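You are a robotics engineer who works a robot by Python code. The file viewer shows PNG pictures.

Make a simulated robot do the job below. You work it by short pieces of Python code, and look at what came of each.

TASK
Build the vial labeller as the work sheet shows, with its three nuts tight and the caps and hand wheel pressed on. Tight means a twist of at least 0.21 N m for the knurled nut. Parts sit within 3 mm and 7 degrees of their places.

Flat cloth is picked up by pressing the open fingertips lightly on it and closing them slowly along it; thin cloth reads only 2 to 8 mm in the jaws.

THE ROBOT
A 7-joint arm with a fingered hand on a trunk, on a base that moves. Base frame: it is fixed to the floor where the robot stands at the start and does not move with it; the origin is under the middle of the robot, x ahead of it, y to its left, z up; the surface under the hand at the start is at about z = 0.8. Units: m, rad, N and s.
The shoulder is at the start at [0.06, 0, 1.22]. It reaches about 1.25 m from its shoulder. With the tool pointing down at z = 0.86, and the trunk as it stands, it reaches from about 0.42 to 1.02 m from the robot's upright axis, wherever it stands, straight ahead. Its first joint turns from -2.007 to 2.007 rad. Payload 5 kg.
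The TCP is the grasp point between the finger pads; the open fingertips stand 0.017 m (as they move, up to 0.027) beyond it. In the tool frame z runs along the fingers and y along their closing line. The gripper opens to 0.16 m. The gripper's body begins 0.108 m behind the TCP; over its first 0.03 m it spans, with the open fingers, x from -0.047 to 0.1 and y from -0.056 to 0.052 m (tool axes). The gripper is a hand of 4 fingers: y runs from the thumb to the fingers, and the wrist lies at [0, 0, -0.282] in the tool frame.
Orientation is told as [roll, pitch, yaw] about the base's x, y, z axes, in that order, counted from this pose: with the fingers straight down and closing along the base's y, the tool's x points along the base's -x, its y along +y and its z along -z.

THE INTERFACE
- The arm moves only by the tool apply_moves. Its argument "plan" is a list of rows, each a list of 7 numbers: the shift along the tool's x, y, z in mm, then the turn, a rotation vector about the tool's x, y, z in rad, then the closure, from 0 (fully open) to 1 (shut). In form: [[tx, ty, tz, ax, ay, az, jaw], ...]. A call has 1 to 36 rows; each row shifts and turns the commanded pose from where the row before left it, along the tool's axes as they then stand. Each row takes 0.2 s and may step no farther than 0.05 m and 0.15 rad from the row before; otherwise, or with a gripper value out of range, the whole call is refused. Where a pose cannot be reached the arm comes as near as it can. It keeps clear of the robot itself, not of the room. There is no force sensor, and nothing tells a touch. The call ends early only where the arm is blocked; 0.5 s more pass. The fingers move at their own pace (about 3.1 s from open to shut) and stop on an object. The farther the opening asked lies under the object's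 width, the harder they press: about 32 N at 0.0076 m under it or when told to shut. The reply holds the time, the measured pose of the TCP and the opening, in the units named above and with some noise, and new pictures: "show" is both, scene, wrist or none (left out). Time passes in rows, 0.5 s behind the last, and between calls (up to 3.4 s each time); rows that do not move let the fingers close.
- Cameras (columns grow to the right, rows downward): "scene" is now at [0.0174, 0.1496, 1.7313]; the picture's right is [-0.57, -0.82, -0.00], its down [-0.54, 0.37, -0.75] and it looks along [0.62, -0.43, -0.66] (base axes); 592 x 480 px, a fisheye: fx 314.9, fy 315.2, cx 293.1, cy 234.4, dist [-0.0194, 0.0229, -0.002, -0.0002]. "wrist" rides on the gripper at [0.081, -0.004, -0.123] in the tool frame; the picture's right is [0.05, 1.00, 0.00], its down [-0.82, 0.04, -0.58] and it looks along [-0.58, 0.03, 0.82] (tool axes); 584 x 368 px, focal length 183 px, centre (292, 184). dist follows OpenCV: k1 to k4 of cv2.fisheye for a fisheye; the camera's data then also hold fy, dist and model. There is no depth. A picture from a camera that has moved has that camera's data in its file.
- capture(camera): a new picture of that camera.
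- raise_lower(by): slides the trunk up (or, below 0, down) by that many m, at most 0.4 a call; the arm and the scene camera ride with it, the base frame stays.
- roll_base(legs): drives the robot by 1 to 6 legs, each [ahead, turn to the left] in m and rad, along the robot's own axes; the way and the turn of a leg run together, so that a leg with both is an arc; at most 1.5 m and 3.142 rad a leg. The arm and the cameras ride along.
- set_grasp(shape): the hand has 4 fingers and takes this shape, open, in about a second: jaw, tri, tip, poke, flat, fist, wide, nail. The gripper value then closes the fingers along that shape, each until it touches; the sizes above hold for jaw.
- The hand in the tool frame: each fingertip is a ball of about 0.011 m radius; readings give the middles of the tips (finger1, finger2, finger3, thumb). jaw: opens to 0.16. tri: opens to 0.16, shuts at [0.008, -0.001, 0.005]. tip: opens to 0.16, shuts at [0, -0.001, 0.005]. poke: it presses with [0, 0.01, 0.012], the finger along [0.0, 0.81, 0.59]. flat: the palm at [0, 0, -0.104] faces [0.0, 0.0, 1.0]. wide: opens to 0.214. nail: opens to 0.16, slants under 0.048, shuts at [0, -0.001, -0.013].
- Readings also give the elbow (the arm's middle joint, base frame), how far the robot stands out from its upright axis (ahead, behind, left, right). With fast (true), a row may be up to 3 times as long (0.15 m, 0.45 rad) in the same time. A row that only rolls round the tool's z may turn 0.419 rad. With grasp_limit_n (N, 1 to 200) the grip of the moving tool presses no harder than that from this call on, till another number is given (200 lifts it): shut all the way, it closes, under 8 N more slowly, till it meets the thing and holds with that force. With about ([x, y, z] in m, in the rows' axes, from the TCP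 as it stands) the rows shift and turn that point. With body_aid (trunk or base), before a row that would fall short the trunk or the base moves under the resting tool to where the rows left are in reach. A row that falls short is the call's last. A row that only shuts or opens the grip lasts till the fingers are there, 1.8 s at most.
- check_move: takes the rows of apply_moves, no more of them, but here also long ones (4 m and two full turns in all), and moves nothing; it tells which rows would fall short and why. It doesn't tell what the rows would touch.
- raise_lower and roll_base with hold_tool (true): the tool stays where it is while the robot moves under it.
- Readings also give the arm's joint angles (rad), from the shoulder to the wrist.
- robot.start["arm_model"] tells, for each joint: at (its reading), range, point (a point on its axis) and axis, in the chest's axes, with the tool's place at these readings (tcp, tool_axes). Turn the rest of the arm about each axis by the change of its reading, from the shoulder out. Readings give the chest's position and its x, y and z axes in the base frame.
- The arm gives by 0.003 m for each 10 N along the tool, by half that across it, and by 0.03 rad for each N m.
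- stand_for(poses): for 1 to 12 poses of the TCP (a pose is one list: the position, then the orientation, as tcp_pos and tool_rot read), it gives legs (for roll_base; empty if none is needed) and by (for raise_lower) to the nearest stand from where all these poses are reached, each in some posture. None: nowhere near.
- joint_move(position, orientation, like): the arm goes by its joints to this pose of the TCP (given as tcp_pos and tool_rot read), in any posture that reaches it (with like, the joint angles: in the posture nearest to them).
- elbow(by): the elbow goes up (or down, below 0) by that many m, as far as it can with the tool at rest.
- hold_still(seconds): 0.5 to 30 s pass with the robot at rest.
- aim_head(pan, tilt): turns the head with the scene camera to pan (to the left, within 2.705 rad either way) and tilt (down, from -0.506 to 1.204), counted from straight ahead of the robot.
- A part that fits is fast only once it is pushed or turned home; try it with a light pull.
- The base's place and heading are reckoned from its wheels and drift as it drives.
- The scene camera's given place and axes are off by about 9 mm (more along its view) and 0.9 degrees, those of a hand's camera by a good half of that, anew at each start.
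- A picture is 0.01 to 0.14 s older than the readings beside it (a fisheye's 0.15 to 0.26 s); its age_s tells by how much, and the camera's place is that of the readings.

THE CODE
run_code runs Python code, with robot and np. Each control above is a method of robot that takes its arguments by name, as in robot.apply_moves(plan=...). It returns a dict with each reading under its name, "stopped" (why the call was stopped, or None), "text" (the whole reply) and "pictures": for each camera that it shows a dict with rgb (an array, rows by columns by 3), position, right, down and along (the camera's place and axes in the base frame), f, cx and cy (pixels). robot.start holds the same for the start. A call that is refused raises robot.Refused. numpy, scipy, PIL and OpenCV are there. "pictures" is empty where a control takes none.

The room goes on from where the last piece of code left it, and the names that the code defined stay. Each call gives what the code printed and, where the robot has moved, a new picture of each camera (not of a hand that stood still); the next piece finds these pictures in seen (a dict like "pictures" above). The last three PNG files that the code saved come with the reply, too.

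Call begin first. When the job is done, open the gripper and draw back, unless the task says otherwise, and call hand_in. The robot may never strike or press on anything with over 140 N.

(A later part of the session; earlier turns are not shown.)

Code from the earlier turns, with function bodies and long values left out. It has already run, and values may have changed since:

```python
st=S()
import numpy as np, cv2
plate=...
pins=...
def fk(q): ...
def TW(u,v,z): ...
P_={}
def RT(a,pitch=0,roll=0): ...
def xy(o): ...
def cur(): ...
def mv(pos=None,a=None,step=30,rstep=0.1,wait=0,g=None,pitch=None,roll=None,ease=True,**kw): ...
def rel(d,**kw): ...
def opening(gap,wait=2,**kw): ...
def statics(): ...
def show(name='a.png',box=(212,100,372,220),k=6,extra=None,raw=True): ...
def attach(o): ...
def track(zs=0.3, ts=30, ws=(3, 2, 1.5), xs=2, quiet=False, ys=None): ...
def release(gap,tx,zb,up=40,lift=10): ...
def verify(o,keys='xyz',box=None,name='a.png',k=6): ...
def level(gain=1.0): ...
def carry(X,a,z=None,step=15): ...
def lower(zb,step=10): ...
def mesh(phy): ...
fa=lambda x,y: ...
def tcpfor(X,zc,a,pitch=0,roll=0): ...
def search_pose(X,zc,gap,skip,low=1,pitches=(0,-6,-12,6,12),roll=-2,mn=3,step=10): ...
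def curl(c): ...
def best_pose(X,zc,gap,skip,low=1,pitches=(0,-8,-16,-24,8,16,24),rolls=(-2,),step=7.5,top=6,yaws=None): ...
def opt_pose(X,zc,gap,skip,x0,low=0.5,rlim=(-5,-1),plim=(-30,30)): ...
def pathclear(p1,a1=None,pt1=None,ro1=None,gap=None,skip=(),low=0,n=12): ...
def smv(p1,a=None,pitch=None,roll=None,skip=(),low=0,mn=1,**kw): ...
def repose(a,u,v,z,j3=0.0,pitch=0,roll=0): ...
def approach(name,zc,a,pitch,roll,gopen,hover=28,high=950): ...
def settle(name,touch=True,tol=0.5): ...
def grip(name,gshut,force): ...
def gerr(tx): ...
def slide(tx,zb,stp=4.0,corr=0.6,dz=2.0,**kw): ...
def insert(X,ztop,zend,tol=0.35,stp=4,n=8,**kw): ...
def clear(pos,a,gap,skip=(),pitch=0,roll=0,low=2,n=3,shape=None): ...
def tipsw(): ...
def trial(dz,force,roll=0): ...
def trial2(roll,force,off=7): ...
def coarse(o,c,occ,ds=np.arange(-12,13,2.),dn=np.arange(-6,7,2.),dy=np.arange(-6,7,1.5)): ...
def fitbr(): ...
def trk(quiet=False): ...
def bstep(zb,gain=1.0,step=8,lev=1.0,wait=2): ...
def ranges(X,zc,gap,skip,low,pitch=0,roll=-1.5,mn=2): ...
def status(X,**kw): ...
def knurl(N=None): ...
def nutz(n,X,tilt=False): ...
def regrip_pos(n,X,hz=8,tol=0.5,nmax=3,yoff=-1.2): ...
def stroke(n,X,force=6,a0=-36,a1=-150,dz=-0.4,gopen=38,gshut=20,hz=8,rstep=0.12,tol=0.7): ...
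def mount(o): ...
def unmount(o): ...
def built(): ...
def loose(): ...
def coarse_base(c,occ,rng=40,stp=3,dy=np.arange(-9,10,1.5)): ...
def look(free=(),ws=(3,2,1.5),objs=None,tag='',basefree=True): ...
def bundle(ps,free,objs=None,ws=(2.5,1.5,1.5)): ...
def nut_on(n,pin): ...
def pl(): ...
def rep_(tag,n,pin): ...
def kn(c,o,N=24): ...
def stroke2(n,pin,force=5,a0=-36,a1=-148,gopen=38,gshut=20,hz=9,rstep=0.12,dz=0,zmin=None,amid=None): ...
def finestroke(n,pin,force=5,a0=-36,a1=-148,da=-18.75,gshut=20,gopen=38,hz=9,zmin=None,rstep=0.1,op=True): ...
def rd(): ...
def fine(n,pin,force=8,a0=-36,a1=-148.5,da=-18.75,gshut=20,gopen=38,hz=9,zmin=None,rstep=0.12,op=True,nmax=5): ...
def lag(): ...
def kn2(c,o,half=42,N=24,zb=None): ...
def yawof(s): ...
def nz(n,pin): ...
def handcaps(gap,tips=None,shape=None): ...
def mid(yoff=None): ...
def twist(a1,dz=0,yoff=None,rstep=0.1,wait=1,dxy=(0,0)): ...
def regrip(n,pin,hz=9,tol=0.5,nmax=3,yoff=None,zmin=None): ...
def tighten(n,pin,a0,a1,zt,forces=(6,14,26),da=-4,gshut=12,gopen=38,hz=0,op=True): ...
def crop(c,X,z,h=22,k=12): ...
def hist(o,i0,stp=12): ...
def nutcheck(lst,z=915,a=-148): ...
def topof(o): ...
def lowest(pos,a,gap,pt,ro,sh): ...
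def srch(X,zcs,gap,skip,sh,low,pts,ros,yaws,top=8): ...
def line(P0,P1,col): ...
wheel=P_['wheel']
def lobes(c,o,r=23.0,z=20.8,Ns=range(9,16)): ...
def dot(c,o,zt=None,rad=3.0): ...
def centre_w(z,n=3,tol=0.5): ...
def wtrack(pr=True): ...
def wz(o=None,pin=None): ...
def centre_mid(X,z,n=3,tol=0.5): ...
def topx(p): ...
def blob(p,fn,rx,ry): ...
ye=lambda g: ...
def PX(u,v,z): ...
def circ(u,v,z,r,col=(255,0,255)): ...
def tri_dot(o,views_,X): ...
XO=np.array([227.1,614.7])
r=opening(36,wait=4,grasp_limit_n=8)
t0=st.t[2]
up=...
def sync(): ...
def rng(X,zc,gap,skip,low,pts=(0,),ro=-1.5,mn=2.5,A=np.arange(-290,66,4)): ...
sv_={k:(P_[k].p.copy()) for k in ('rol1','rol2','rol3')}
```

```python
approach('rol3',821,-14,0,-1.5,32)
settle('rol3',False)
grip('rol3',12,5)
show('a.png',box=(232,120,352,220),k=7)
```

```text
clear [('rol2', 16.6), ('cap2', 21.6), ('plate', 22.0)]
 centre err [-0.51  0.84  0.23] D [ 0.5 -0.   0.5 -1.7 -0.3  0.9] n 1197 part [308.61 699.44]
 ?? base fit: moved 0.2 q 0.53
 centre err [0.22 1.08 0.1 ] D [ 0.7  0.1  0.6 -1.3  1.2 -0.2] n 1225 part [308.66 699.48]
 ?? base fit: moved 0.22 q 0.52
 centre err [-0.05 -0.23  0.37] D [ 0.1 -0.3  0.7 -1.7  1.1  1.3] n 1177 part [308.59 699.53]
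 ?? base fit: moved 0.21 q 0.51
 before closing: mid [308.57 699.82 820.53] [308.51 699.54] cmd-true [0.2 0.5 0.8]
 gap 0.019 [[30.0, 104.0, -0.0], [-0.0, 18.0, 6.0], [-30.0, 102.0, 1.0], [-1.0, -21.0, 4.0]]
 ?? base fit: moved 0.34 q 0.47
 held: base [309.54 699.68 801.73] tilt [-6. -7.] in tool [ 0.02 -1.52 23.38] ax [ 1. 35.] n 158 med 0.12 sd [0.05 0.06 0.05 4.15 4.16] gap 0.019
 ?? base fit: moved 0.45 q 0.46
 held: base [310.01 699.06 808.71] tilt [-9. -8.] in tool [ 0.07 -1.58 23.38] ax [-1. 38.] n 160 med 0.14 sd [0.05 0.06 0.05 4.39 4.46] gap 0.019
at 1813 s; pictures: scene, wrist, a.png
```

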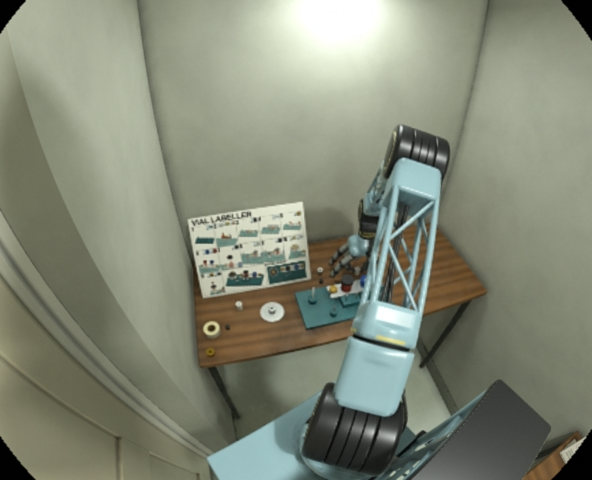

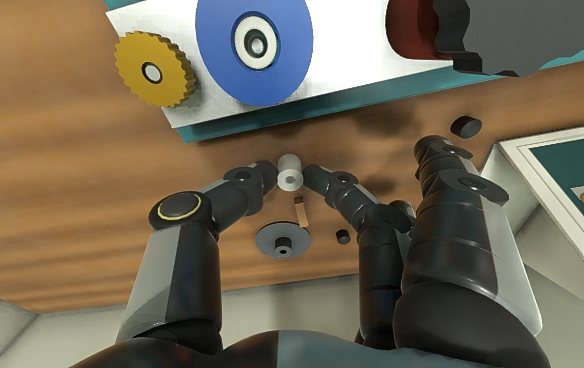

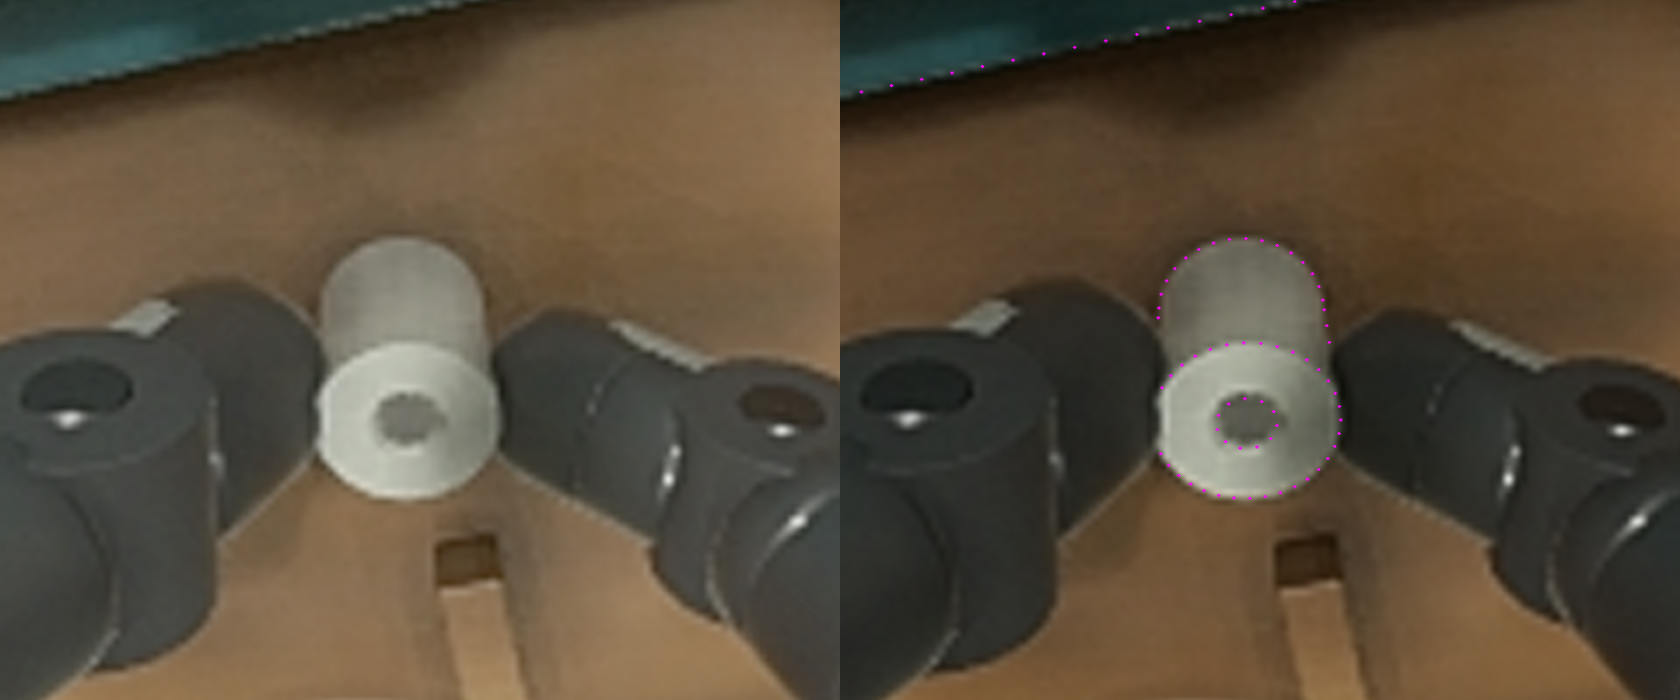

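```python
_look0=look
FITSKIP={'wheel'}
def look(free=(),ws=(3,2,1.5),objs=None,tag='',basefree=True):
    if objs is None:
        keep={id(f[0]) for f in free};objs=[o for o in statics() if o.name not in FITSKIP or id(o) in keep]
    return _look0(free,ws,objs,tag,basefree)
r1,r2,r3=pins['r1'],pins['r2'],pins['r3']
rel([0,0,20],step=8)
carry(xy(r3),52);sync();level();look();track(zs=0.05);print(st.pitch,st.roll,st.r['joints allow a turn about the tool\'s z of'] if 'joints allow a turn about the tool\'s z of' in st.r else '')
p0=dict(r3.p);look([(r3,'x',0.5),(r3,'y',0.5)]);print('pin shift',r3.p['x']-p0['x'],r3.p['y']-p0['y'],pl());r3.p.update(p0)
print(clear(tcpfor(xy(r3),859,st.yaw,st.pitch,st.roll),st.yaw,28,['rol3','r3'],st.pitch,st.roll,1))
lower(888);show('a.png',box=(222,100,362,220),k=6)
```

```text
held: base [245.02 561.96 908.74] tilt [ 16. -10.] in tool [ 0.16 -1.71 23.38] ax [ 2. 49.] n 154 med 0.15 sd [0.06 0.05 0.05 4.93 4.91] gap 0.019
[1.218, 0.674, 0.459, 2.035, -0.52, 0.578, -2.503]
 held: base [244.32 562.12 908.27] tilt [3. 4.] in tool [ 0.16 -1.65 23.38] ax [ 2. 47.] n 156 med 0.15 sd [0.06 0.05 0.05 4.9  4.97] gap 0.019
0.104990478708966 -2.5616398096912567 [6.283, -1.047]
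pin shift 0.29354410022073907 -0.1354930135754877 plate [215.4 580. ] -5.2 q 0.22
[('bridge', 6.8), ('block', 8.3), ('wheel', 9.2)]
 held: base [244.31 562.53 887.46] tilt [5. 7.] in tool [ 0.13 -1.63 23.39] ax [ 6. 47.] n 155 med 0.12 sd [0.06 0.05 0.05 4.89 4.9 ] gap 0.019
at 1823 s; pictures: scene, wrist, a.png
```

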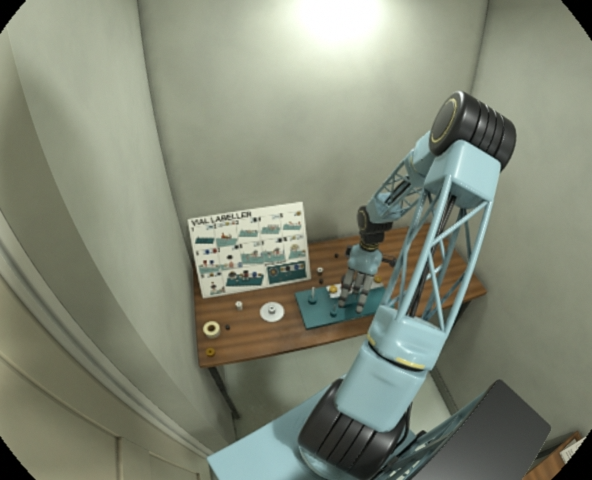

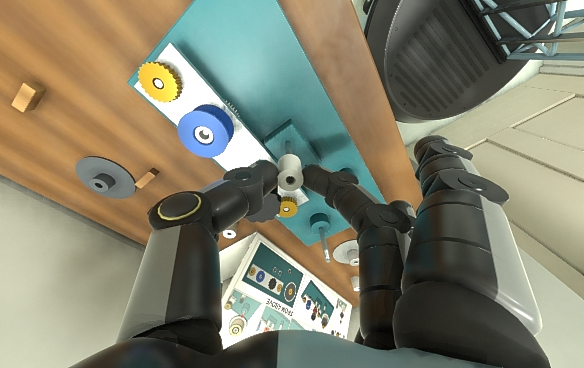

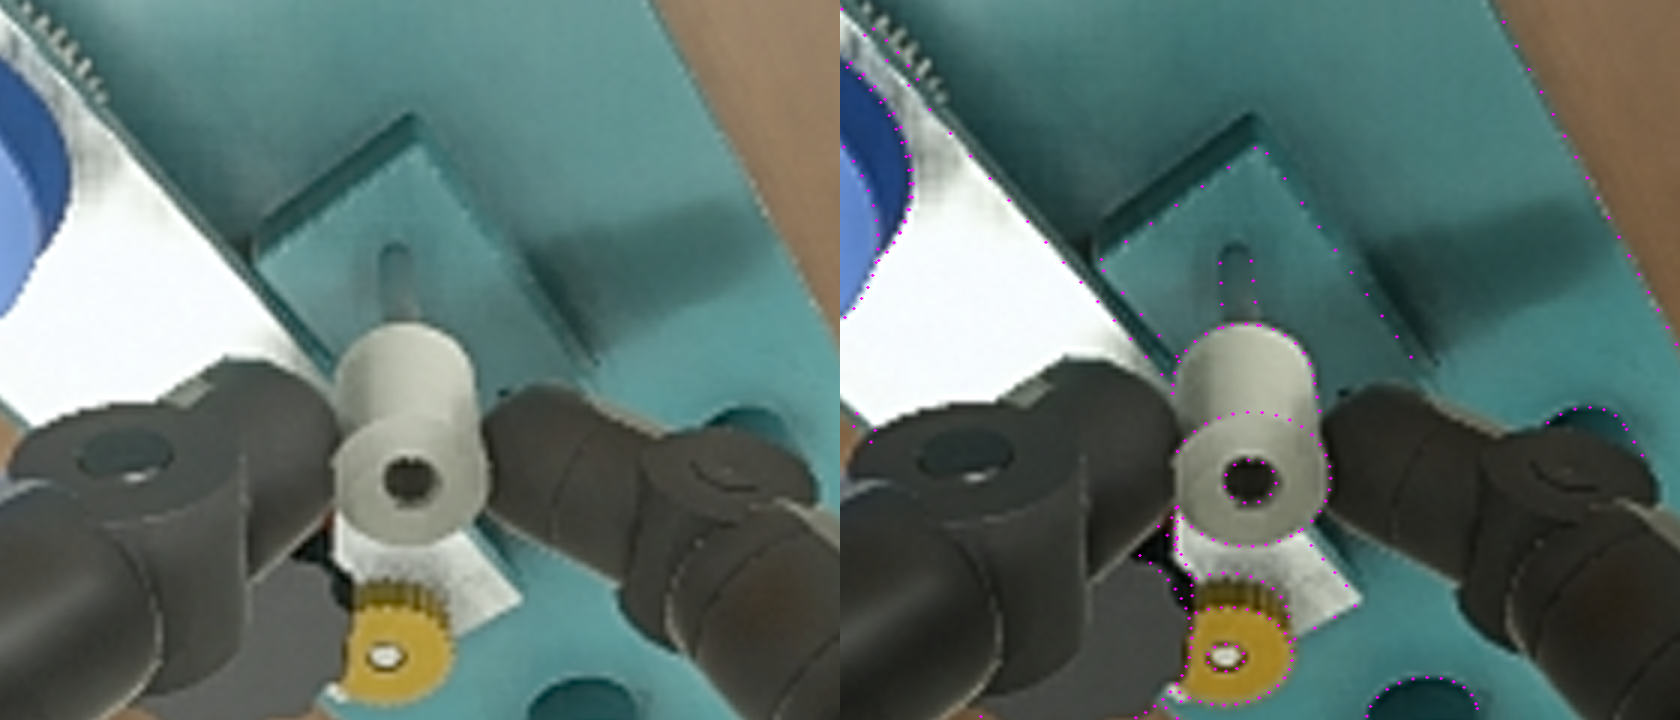

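```python
class Live:
    def __init__(s,o): s.o=o
    def __getitem__(s,i): return xy(s.o)[i]
    def __array__(s,dtype=None,copy=None): return xy(s.o)
    def __len__(s): return 2
    def __iter__(s): return iter(xy(s.o))
ok=insert(Live(r3),873,842,stp=4,tol=0.35,n=10);print(ok,pl())
show('a.png',box=(222,100,362,220),k=6)
```

```text
held: base [243.83 562.46 876.73] tilt [2. 6.] in tool [ 0.12 -1.6  23.39] ax [ 4. 45.] n 153 med 0.14 sd [0.06 0.06 0.05 4.95 4.86] gap 0.019
 align err [ 1.56 -0.63 -0.72] tilt [2. 5.] in tool [ 0.12 -1.6  23.4 ] gap 19.0 D [-0.1 -0.2  0.2 -1.3 -0.6  0.5]
 align err [ 0.56  0.66 -0.32] tilt [2. 4.] in tool [ 0.13 -1.6  23.4 ] gap 19.0 D [-0.1  0.7  0.6 -0.  -0.4  0.9]
 align err [-0.22  0.45  0.54] tilt [2. 5.] in tool [ 0.13 -1.6  23.4 ] gap 19.0 D [ 0.5 -0.2  0.6 -0.5 -0.7  0.2]
 align err [-0.42  0.34 -0.17] tilt [1. 3.] in tool [ 0.14 -1.59 23.4 ] gap 19.0 D [ 0.1  0.7  0.4  0.1 -0.2 -0.2]
 align err [ 0.38 -0.05 -0.02] tilt [1. 3.] in tool [ 0.14 -1.62 23.4 ] gap 19.0 D [-0.1 -0.4  0.3 -1.1 -0.3  0.6]
 align err [ 0.1  -1.18  0.16] tilt [1. 4.] in tool [ 0.13 -1.61 23.4 ] gap 19.0 D [ 0.5 -0.  -0.5 -1.1  0.1  0.2]
 align err [-0.7   0.01  0.46] tilt [1. 5.] in tool [ 0.13 -1.59 23.4 ] gap 19.0 D [ 0.8  0.5  0.4 -0.3 -0.9 -0.8]
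 align err [ 0.1  -0.35 -0.42] tilt [1. 4.] in tool [ 0.13 -1.6  23.4 ] gap 19.0 D [ 0.7  0.5  0.2 -0.1 -0.3  0. ]
 align err [-0.78  0.83 -0.18] tilt [2. 4.] in tool [ 0.13 -1.62 23.4 ] gap 19.0 D [-0.   0.   0.3 -0.3 -0.5  0.1]
 align err [0.05 0.49 0.01] tilt [2. 5.] in tool [ 0.13 -1.6  23.4 ] gap 19.0 D [ 0.2 -0.2  0.5 -0.3 -0.6 -0. ]
 down err [-0.38 -0.52 -3.05] tilt [-7.  4.] in tool [ 0.2  -1.48 23.41] gap 19.0 cmd-true [-0.1 -0.5  0.8]
 down err [ 0.19  0.32 -1.52] tilt [-1.  2.] in tool [ 0.18 -1.6  23.41] gap 19.0 cmd-true [0.5 0.4 0.3]
 down err [ 0.57  0.16 -0.04] tilt [-16. -20.] in tool [ 0.72 -1.63 23.4 ] gap 19.0 cmd-true [1.5 0.1 0.3]
 slide base err [ -0.48  -0.27 -24.35] grip err [ 0.12 -1.  ] tilt [-39. -33.] gap 19.0 dz 0.5
 slide base err [  0.03  -0.13 -20.62] grip err [ 0.12 -0.28] tilt [-8. -5.] gap 19.0 dz 0.2
 slide base err [  0.04   0.16 -17.09] grip err [-0.57  0.66] tilt [27. 33.] gap 19.0 dz -0.3
 slide base err [ -0.49   0.3  -12.62] grip err [-0.61  0.42] tilt [6. 6.] gap 19.0 dz 0.2
 slide base err [ 0.19  0.32 -8.37] grip err [0.24 0.26] tilt [-3. -3.] gap 19.0 dz 0.4
 slide base err [-0.11  0.32 -4.07] grip err [-0.13  0.27] tilt [-2.  2.] gap 19.0 dz 0.7
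 slide base err [ 0.18 -0.11 -0.44] grip err [ 0.11 -0.1 ] tilt [0. 4.] gap 19.0 dz 0.4
True plate [215.5 580.2] -4.8 q 0.28
at 1836 s; pictures: scene, wrist, a.png
```

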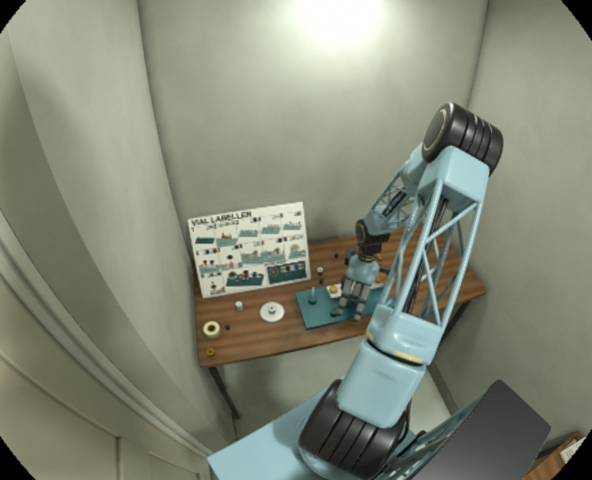

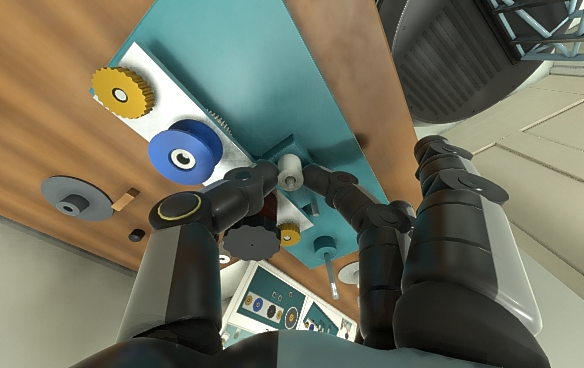

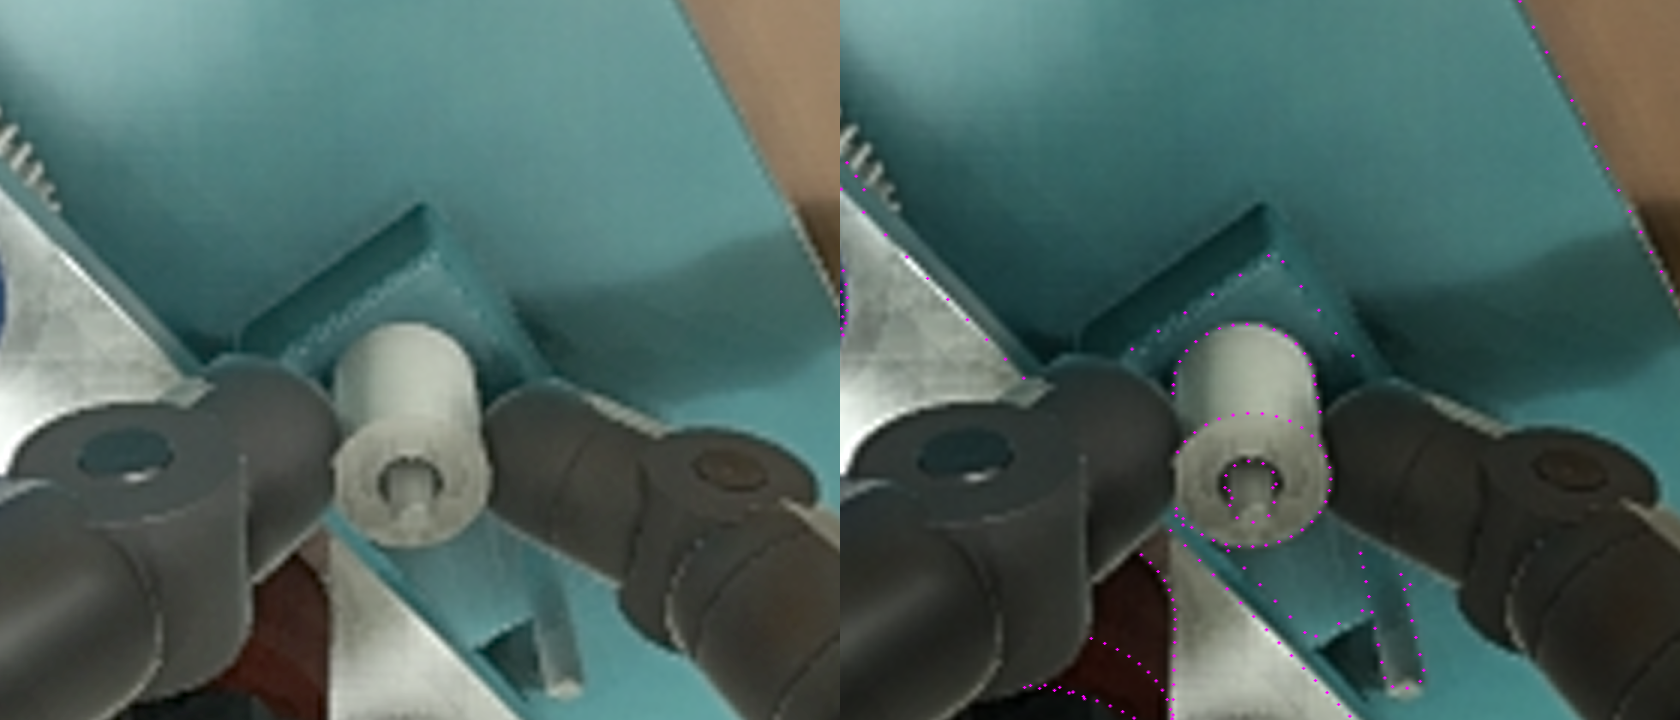

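```python
rel([0,0,-1.5],wait=2);status(Live(r3))
print(pathclear(cur()+[0,0,70],gap=28,skip=['rol3','r3']))
o=release(28,xy(r3),840.5,up=22,lift=6);verify(o,'xyz',name='b.png');mount(o);sync();smv([*cur()[:2],950],step=15)
a,pt,ro=opt_pose(xy(P_['rol2']),821,30,['rol2'],[-140,14,-1.5],low=1,rlim=(-2,-1),plim=(0,16))
smv([230,680,955],a=-100,pitch=0,roll=-1.5,step=25)
approach('rol2',821,a,pt,ro,30)
show('a.png',box=(172,60,412,240),k=3)
```

```text
base err [-0.2  0. ] z 841.55 grip err [-0.25  0.07] tilt [4. 3.] in tool [ 0.11 -1.59 23.42] gap 19.0 dz -0.3 tcpz 865.02
('bridge', 7.6)
 verify rol3 {'x': np.float64(-0.06), 'y': np.float64(0.24), 'z': 0.4} sd [0.29 0.22 0.53]
   [-139.9   12.5   -2. ] [('cap2', 9.8), ('sheet', 9.8), ('table', 11.5), ('cap3', 14.4), ('rest1', 22.6)]
clear [('cap2', 9.8), ('sheet', 9.8), ('cap3', 16.5)]
 centre err [-1.46  0.84 -0.45] D [ 0.4 -0.   0.7 -0.7  0.5 -1.3] n 975 part [168.51 739.06]
 centre err [-0.81 -0.61 -0.24] D [ 0.2 -0.6  1.3 -0.4  0.  -1.8] n 959 part [168.54 739.04]
at 1855 s; pictures: scene, wrist, b.png, a.png
```

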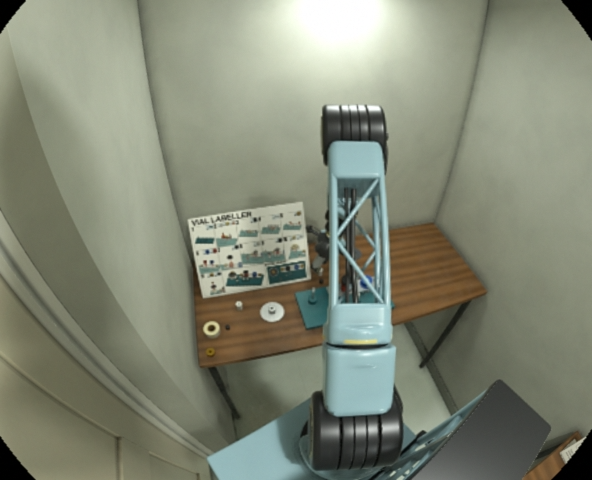

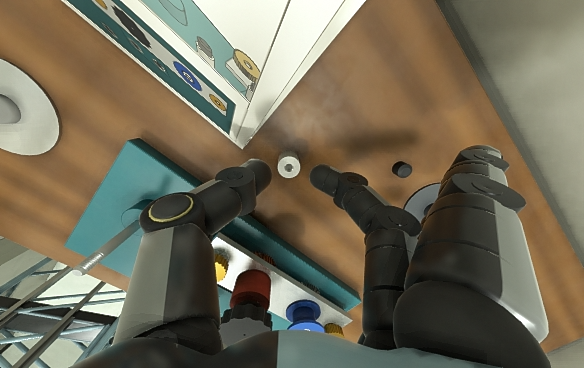

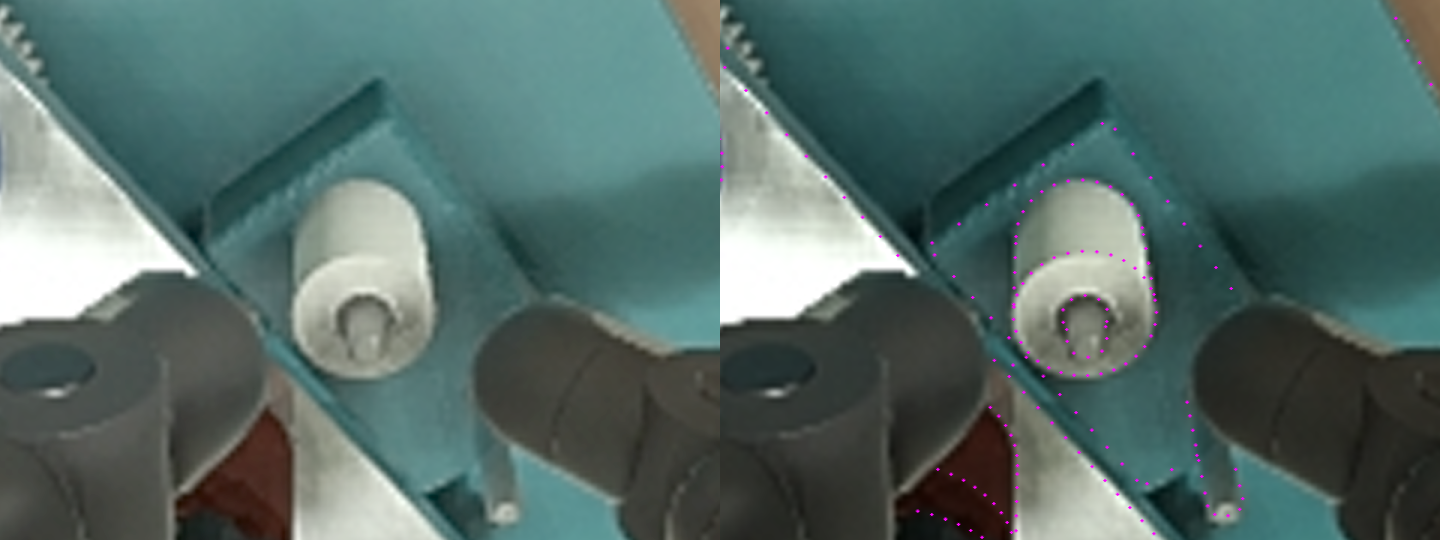

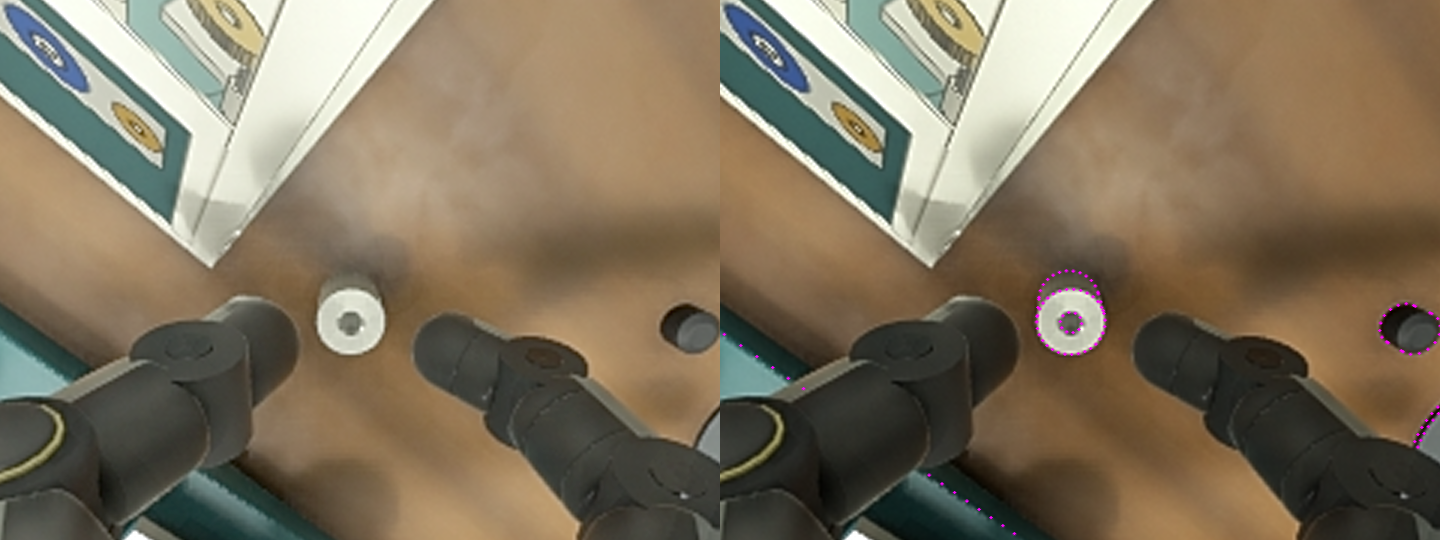

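```python
settle('rol2',False)
grip('rol2',12,5)
rel([0,0,20],step=8);smv(cur()+[35,-30,85],step=15,wait=1)
for a in (-244,-238,-232,-58,-54,-50): print(a,clear(tcpfor(xy(r2),860,a,st.pitch,st.roll),a,28,['rol2','r2'],st.pitch,st.roll,1))
```

```text
centre err [ 0.07 -0.42  0.  ] D [ 0.1 -0.4  0.9  0.  -0.  -2. ] n 749 part [168.57 738.95]
 before closing: mid [168.5  739.36 821.  ] [168.57 738.95] cmd-true [-1.3  0.4 -0.6]
 gap 0.018 [[30.0, 110.0, -3.0], [0.0, 19.0, 6.0], [-30.0, 102.0, 1.0], [-0.0, -21.0, 3.0]]
 held: base [168.73 738.82 801.57] tilt [-7.  5.] in tool [-4.69 -0.91 23.99] ax [218.  40.] n 125 med 0.11 sd [0.06 0.05 0.05 4.87 5.19] gap 0.018
 held: base [169.04 739.   806.47] tilt [-9.  8.] in tool [-4.69 -1.   23.99] ax [218.  45.] n 137 med 0.1 sd [0.05 0.05 0.05 4.61 4.99] gap 0.018
-244 [('bridge', 7.5), ('wheel', 8.0), ('nut3', 8.7)]
-238 [('bridge', 7.7), ('nut3', 8.9), ('block', 9.4)]
-232 [('bridge', 8.1), ('rol3', 8.2), ('block', 9.6)]
-58 [('wheel', 3.7), ('bridge', 8.8), ('nut3', 9.3)]
-54 [('wheel', 6.9), ('rol3', 7.4), ('bridge', 9.1)]
-50 [('rol3', 5.4), ('bridge', 9.5), ('nut3', 9.6)]
at 1864 s; pictures: scene, wrist
```

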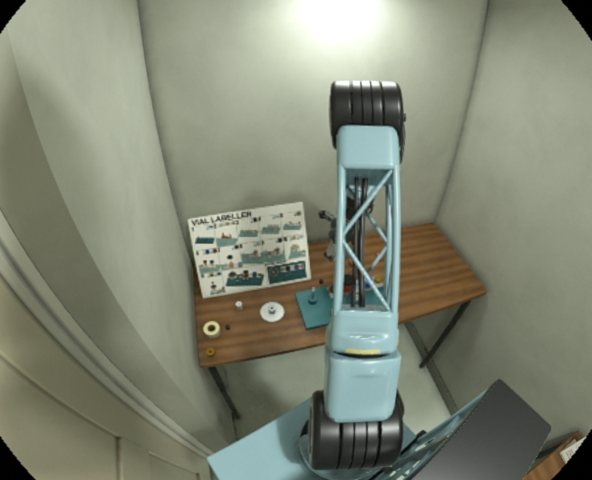

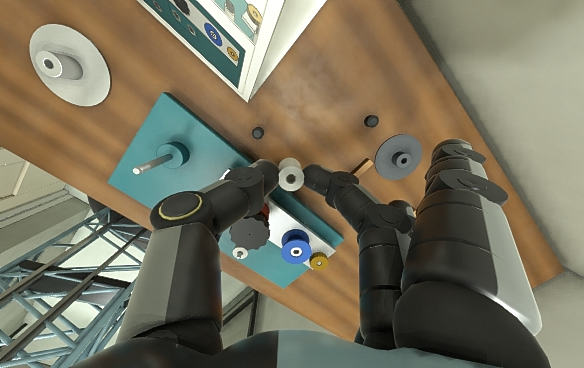

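```python
def carry(X,a,z=None,step=15):
    z=z or 893+17+max(st.ht[2],17)
    smv([*cur()[:2],z],step=12,low=1)
    off=RT(a,st.pitch,st.roll)@st.ht
    smv([X[0]-off[0],X[1]-off[1],z],a=a,step=step,rstep=0.1,wait=2,low=1);look();track(zs=0.05);print(st.r['joint angles'])
def descend_ok(X,zc,gap,skip,low=1):
    t=tcpfor(X,zc,st.yaw,st.pitch,st.roll);c=min((clear(t+[0,0,h],st.yaw,gap,skip,st.pitch,st.roll,low,n=1)[0] for h in np.arange(0,70,5)),key=lambda c:c[1]);print('descent clearance',c)
    if c[1]<2.5: raise RuntimeError('tight')
carry(xy(r2),-238);sync();level();look();track(zs=0.05);print(st.pitch,st.roll)
descend_ok(xy(r2),860,28,['rol2','r2'])
lower(888);ok=insert(Live(r2),874,842,stp=4,tol=0.4,n=10);print(ok,pl())
show('a.png',box=(222,100,362,220),k=6)
```

```text
held: base [206.64 561.87 909.87] tilt [4. 8.] in tool [-4.58 -1.03 24.02] ax [215.  45.] n 137 med 0.08 sd [0.05 0.05 0.05 4.85 4.33] gap 0.018
[0.058, 0.717, -0.773, 2.204, 0.955, 0.386, 1.391]
 held: base [207.36 561.67 909.76] tilt [1. 1.] in tool [-4.61 -1.03 24.01] ax [216.  45.] n 138 med 0.09 sd [0.05 0.05 0.05 4.77 4.28] gap 0.018
12.704593463132543 -2.4260553363156205
descent clearance ('bridge', 7.5)
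 held: base [207.14 561.24 888.11] tilt [0. 0.] in tool [-4.63 -1.02 24.01] ax [217.  44.] n 137 med 0.08 sd [0.05 0.05 0.05 4.54 4.16] gap 0.018
 held: base [206.23 561.31 876.87] tilt [-2.  1.] in tool [-4.65 -1.   24.01] ax [218.  44.] n 137 med 0.08 sd [0.05 0.05 0.05 4.64 4.2 ] gap 0.018
 align err [1.08 0.47 0.15] tilt [-2.  1.] in tool [-4.65 -1.01 24.01] gap 18.0 D [ 0.4 -0.7  0.3 -1.4  0.2  0.4]
 align err [ 1.02 -0.5  -0.64] tilt [-0.  3.] in tool [-4.66 -1.02 24.01] gap 18.0 D [-0.  -0.2  0.5 -1.  -0.4  0.7]
 align err [-0.15 -0.31 -0.35] tilt [-2.  4.] in tool [-4.71 -1.01 24.  ] gap 18.0 D [ 0.1 -0.5  0.3 -0.5  0.3  0.5]
 down err [-0.11  0.53 -3.34] tilt [-2.  3.] in tool [-4.72 -0.99 24.  ] gap 18.0 cmd-true [ 0.6  0.7 -0.2]
 down err [-0.07 -0.57 -1.25] tilt [-3.  5.] in tool [-4.74 -1.   24.  ] gap 18.0 cmd-true [ 0.5 -0.4 -0.1]
 down err [-0.19 -0.11  0.3 ] tilt [2. 7.] in tool [-4.73 -1.09 24.  ] gap 18.1 cmd-true [0.4 0.1 0.2]
 slide base err [ -0.37  -0.35 -25.42] grip err [-0.52 -0.35] tilt [0. 8.] gap 18.1 dz -0.1
 slide base err [  0.02   0.49 -22.07] grip err [-0.11  0.59] tilt [5. 7.] gap 18.1 dz -0.7
 slide base err [ -0.24   0.14 -17.68] grip err [-0.37  0.17] tilt [2. 7.] gap 18.1 dz -0.3
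 slide base err [  0.38  -0.03 -13.04] grip err [0.71 0.24] tilt [ 14. -17.] gap 18.1 dz 0.3
 slide base err [-0.2   0.47 -8.76] grip err [-0.14  0.53] tilt [ 3. -3.] gap 18.0 dz 0.6
 slide base err [-0.55  0.08 -5.06] grip err [-0.58  0.15] tilt [4. 1.] gap 18.0 dz 0.3
 slide base err [ 0.16 -0.09 -0.71] grip err [ 0.13 -0.07] tilt [1. 2.] gap 18.0 dz 0.6
 slide base err [-0.01 -0.63 -0.56] grip err [-0.07 -0.71] tilt [-4.  3.] gap 18.0 dz 0.1
True plate [215.3 579.9] -4.7 q 0.26
at 1880 s; pictures: scene, wrist, a.png
```

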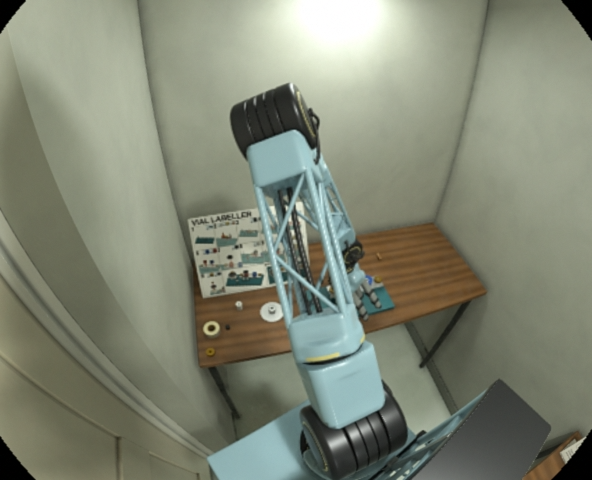

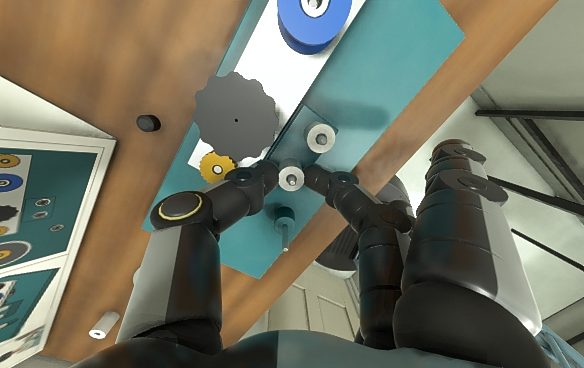

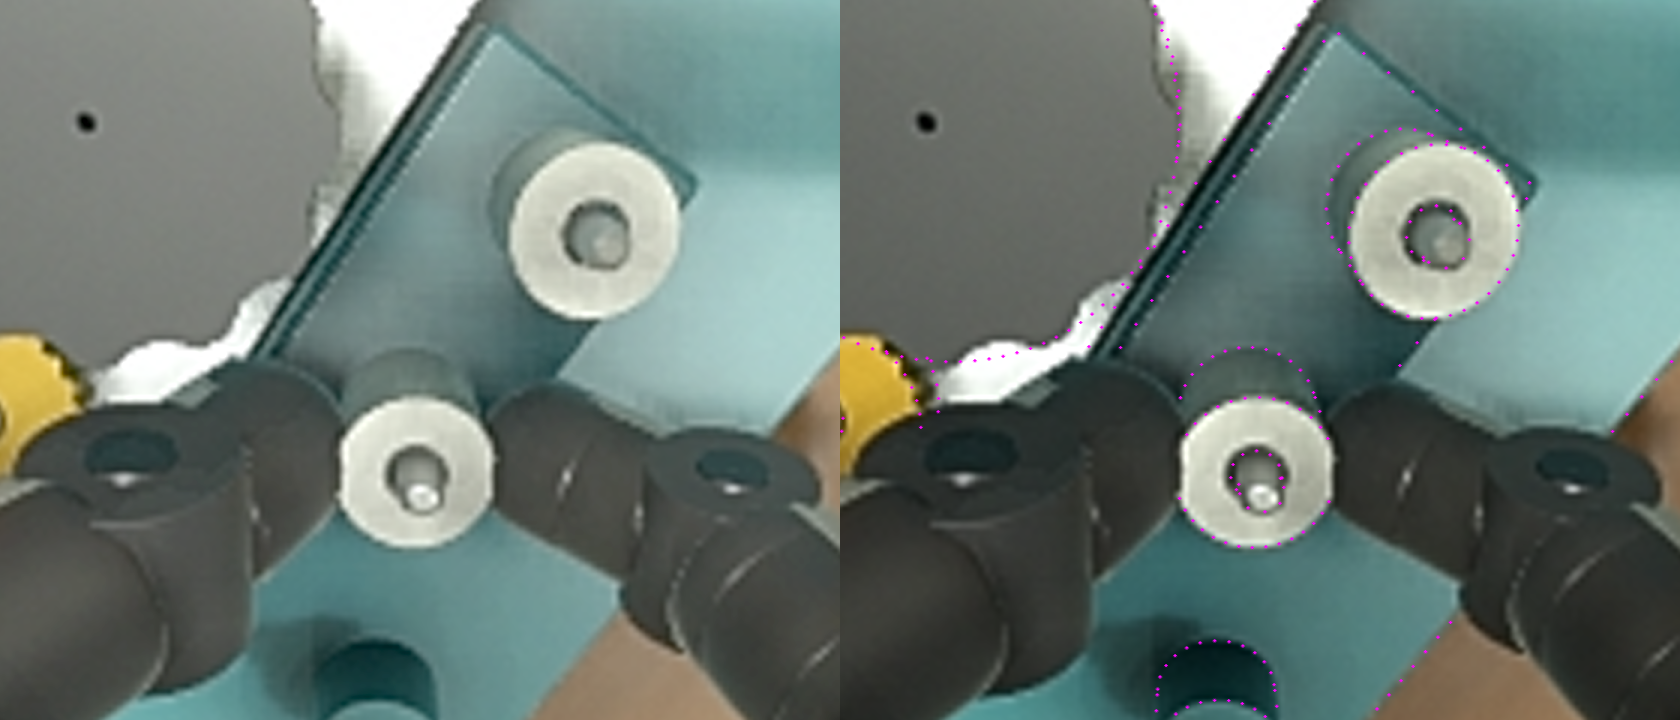

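```python
rel([0,0,-1.5],wait=2);status(Live(r2))
o=release(28,xy(r2),840.8,up=22,lift=6);verify(o,'xyz',name='b.png');mount(o);sync();smv([*cur()[:2],955],step=15)
smv([190,580,965],a=-100,pitch=0,roll=-1.5,step=25);smv([0,560,965],a=-10,step=25,wait=2)
look([(P_['reeld'],'x',3),(P_['reeld'],'y',3)]);print(xy(P_['reeld']),st.r['joint angles'])
approach('rol1',821,-10,0,-1.5,32)
lf=[P_[k] for k in ('rol1','cap1','roll','nut1','reeld')];look([(o,k,2) for o in lf for k in 'xy']);print([(o.name,xy(o).round(1)) for o in lf])
show('a.png',box=(0,0,584,368),k=2,raw=False)
```

```text
base err [ 0.35 -0.53] z 840.99 grip err [ 0.43 -0.61] tilt [-4. -4.] in tool [-4.57 -0.65 24.08] gap 18.0 dz 0.2 tcpz 865.49
 verify rol2 {'x': np.float64(-0.52), 'y': np.float64(0.6), 'z': 0.37} sd [0.21 0.19 0.63]
[-50.9808 605.9075] [0.583, 0.482, 0.19, 2.218, -0.14, 0.45, -1.314]
clear [('sheet', 22.4), ('table', 23.9), ('roll', 35.3)]
 centre err [-2.26 -2.65 -2.61] D [ 0.6  0.3  0.4  0.5 -2.3 -1.8] n 702 part [-162.72  649.52]
 centre err [-0.07 -0.   -0.39] D [-0.1 -0.1  0.7  0.3 -2.2 -1.4] n 731 part [-162.65  649.49]
[('rol1', array([-163.2,  649.2])), ('cap1', array([-216.3,  571.3])), ('roll', array([-271.9,  568. ])), ('nut1', array([-284.5,  481.7])), ('reeld', array([-51.1, 605.6]))]
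at 1903 s; pictures: scene, wrist, b.png, a.png
```

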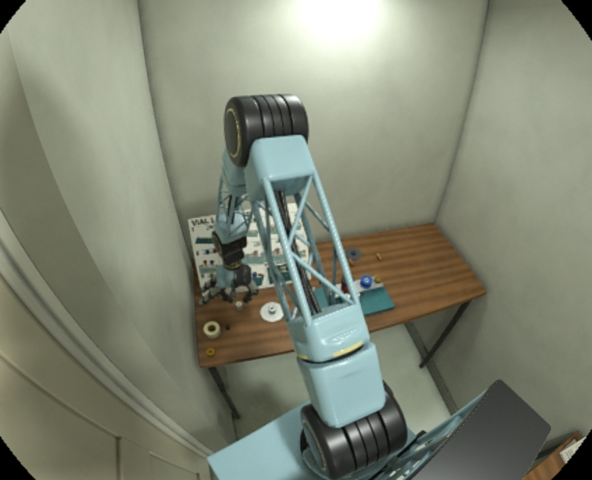

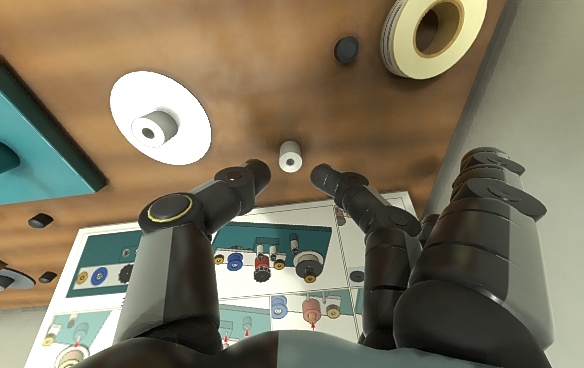

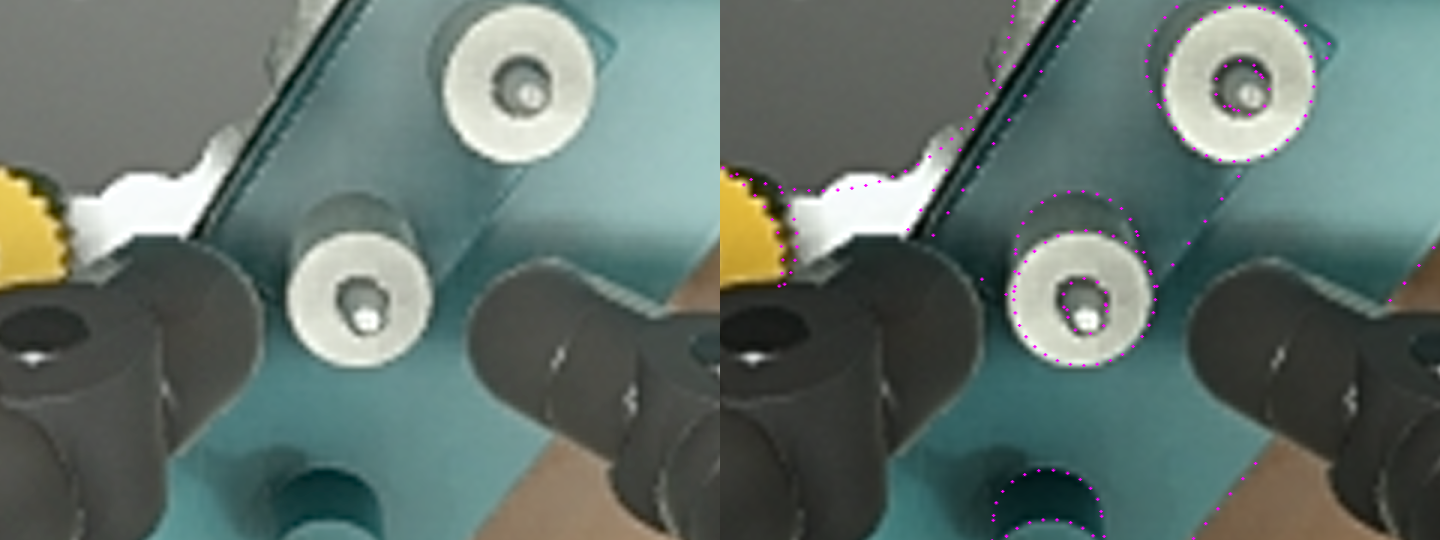

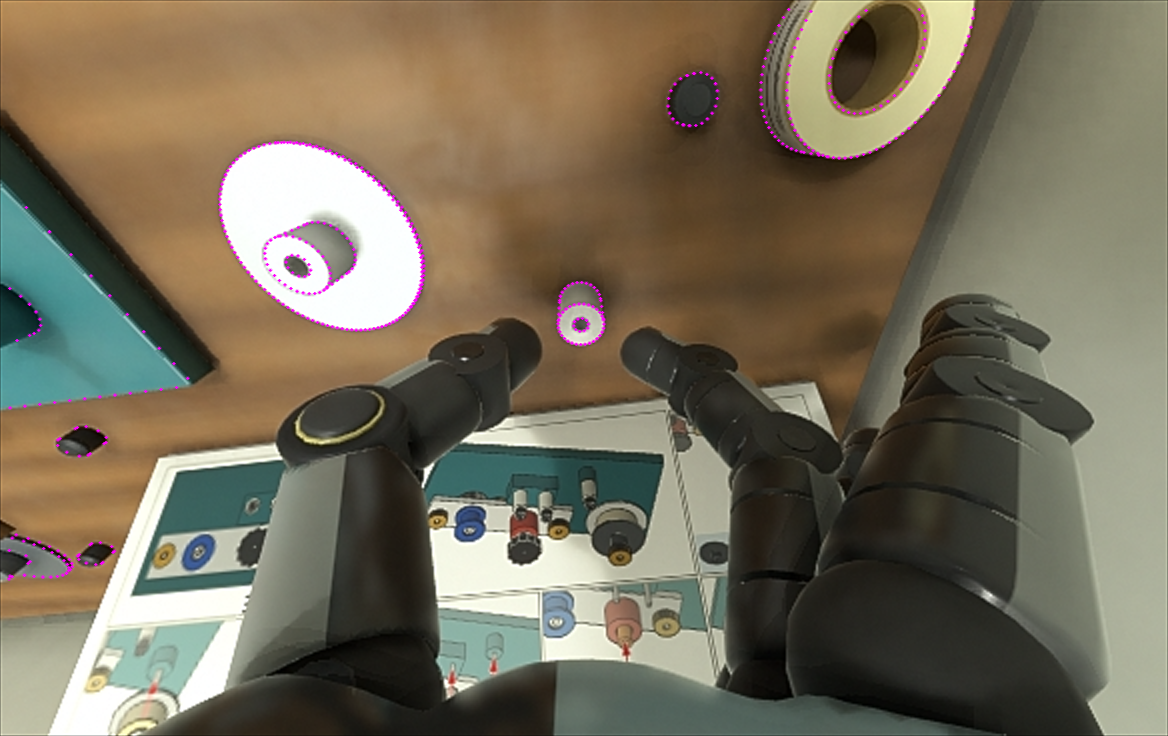

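```python
sync();settle('rol1',False)
grip('rol1',12,5)
rel([0,0,20],step=8)
carry(xy(r1),-8,step=20);sync();level();look();track(zs=0.05);print(st.pitch,st.roll)
descend_ok(xy(r1),860,30,['rol1','r1','boss1'])
lower(888);ok=insert(Live(r1),874,842,stp=4,tol=0.4,n=10);print(ok,pl())
show('a.png',box=(222,100,362,220),k=6)
```

```text
centre err [-0.63 -0.07  0.05] D [-0.8 -0.4  0.8 -0.1 -2.2 -1. ] n 788 part [-163.14  649.35]
 centre err [ 0.34 -0.5   0.33] D [-0.8 -0.5  0.7 -1.  -2.1 -1.5] n 783 part [-163.15  649.39]
 before closing: mid [-163.47  649.89  820.67] [-163.13  649.39] cmd-true [-0.2 -0.9  0.4]
 gap 0.0163 [[30.0, 103.0, -0.0], [0.0, 18.0, 6.0], [-30.0, 103.0, 1.0], [-0.0, -21.0, 4.0]]
 held: base [-162.71  649.29  801.61] tilt [-12.  -7.] in tool [ 0.37 -1.36 23.95] ax [-8. 34.] n 140 med 0.15 sd [0.06 0.06 0.05 4.17 4.19] gap 0.0163
 held: base [-163.22  648.68  806.85] tilt [-19.  -9.] in tool [ 0.53 -1.39 23.94] ax [-15.  37.] n 141 med 0.14 sd [0.06 0.06 0.05 4.48 4.52] gap 0.0163
 held: base [150.43 528.98 907.11] tilt [-17. -27.] in tool [ 0.46 -1.3  23.92] ax [-13.  53.] n 140 med 0.19 sd [0.07 0.06 0.05 5.03 6.62] gap 0.016
[0.909, 0.555, 0.22, 2.222, -0.237, 0.391, -1.564]
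 held: base [150.48 529.03 908.12] tilt [ 7. -5.] in tool [ 0.43 -1.43 23.91] ax [-10.  60.] n 139 med 0.2 sd [0.07 0.07 0.05 5.6  6.82] gap 0.0159
-0.7707751375296267 -3.1436847402247503
descent clearance ('rol2', 20.4)
 held: base [150.44 528.51 886.22] tilt [ 2. -1.] in tool [ 0.57 -1.33 23.9 ] ax [-14.  59.] n 139 med 0.19 sd [0.07 0.06 0.05 5.43 6.64] gap 0.0159
 held: base [150.19 528.83 877.96] tilt [ 4. -1.] in tool [ 0.51 -1.4  23.89] ax [-12.  59.] n 139 med 0.19 sd [0.07 0.06 0.05 5.27 6.8 ] gap 0.0159
 align err [ 1.36  1.21 -0.94] tilt [4. 1.] in tool [ 0.53 -1.36 23.89] gap 15.9 D [ 0.1 -0.4 -0.  -0.3 -0.6  0.1]
 align err [0.18 0.39 0.23] tilt [3. 1.] in tool [ 0.5  -1.38 23.88] gap 15.9 D [ 0.  -0.5  0.1 -0.3 -0.5 -0.5]
 align err [ 0.19  0.31 -0.62] tilt [4. 0.] in tool [ 0.51 -1.35 23.87] gap 15.9 D [ 0.4  0.4 -0.   0.7 -1.2 -0.7]
 down err [-0.14 -0.2  -4.31] tilt [5. 1.] in tool [ 0.5  -1.35 23.87] gap 15.9 cmd-true [-0.1 -0.1 -0.5]
 down err [-0.21 -0.23 -1.93] tilt [2. 4.] in tool [ 0.55 -1.33 23.86] gap 15.9 cmd-true [-0.3 -0.2 -0.1]
 down err [-0.48 -0.32 -0.24] tilt [1. 4.] in tool [ 0.56 -1.36 23.85] gap 15.9 cmd-true [-0.5 -0.4 -0.4]
 slide base err [ -0.12   0.25 -26.24] grip err [-0.21  0.28] tilt [1. 5.] gap 15.9 dz -0.8
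 slide base err [  0.18  -0.05 -22.42] grip err [ 0.12 -0.02] tilt [1. 3.] gap 15.9 dz -1.0
 slide base err [  0.33  -0.29 -17.74] grip err [ 0.23 -0.3 ] tilt [-0.  5.] gap 15.9 dz -0.3
 slide base err [ -0.67  -0.23 -13.63] grip err [-0.81 -0.16] tilt [4. 8.] gap 15.9 dz -0.2
 slide base err [ 0.15  0.42 -9.98] grip err [0.07 0.09] tilt [-18.   4.] gap 15.8 dz -0.5
 slide base err [ 0.29  0.29 -5.54] grip err [ 0.19 -0.01] tilt [-16.   5.] gap 15.8 dz -0.1
 slide base err [ 0.22  0.43 -1.11] grip err [0.18 0.07] tilt [-19.   2.] gap 15.8 dz 0.4
 slide base err [ 0.15  0.56 -0.17] grip err [0.1  0.17] tilt [-21.   3.] gap 15.8 dz 0.2
True plate [215.5 579.5] -4.1 q 0.22
at 1928 s; pictures: scene, wrist, a.png
```

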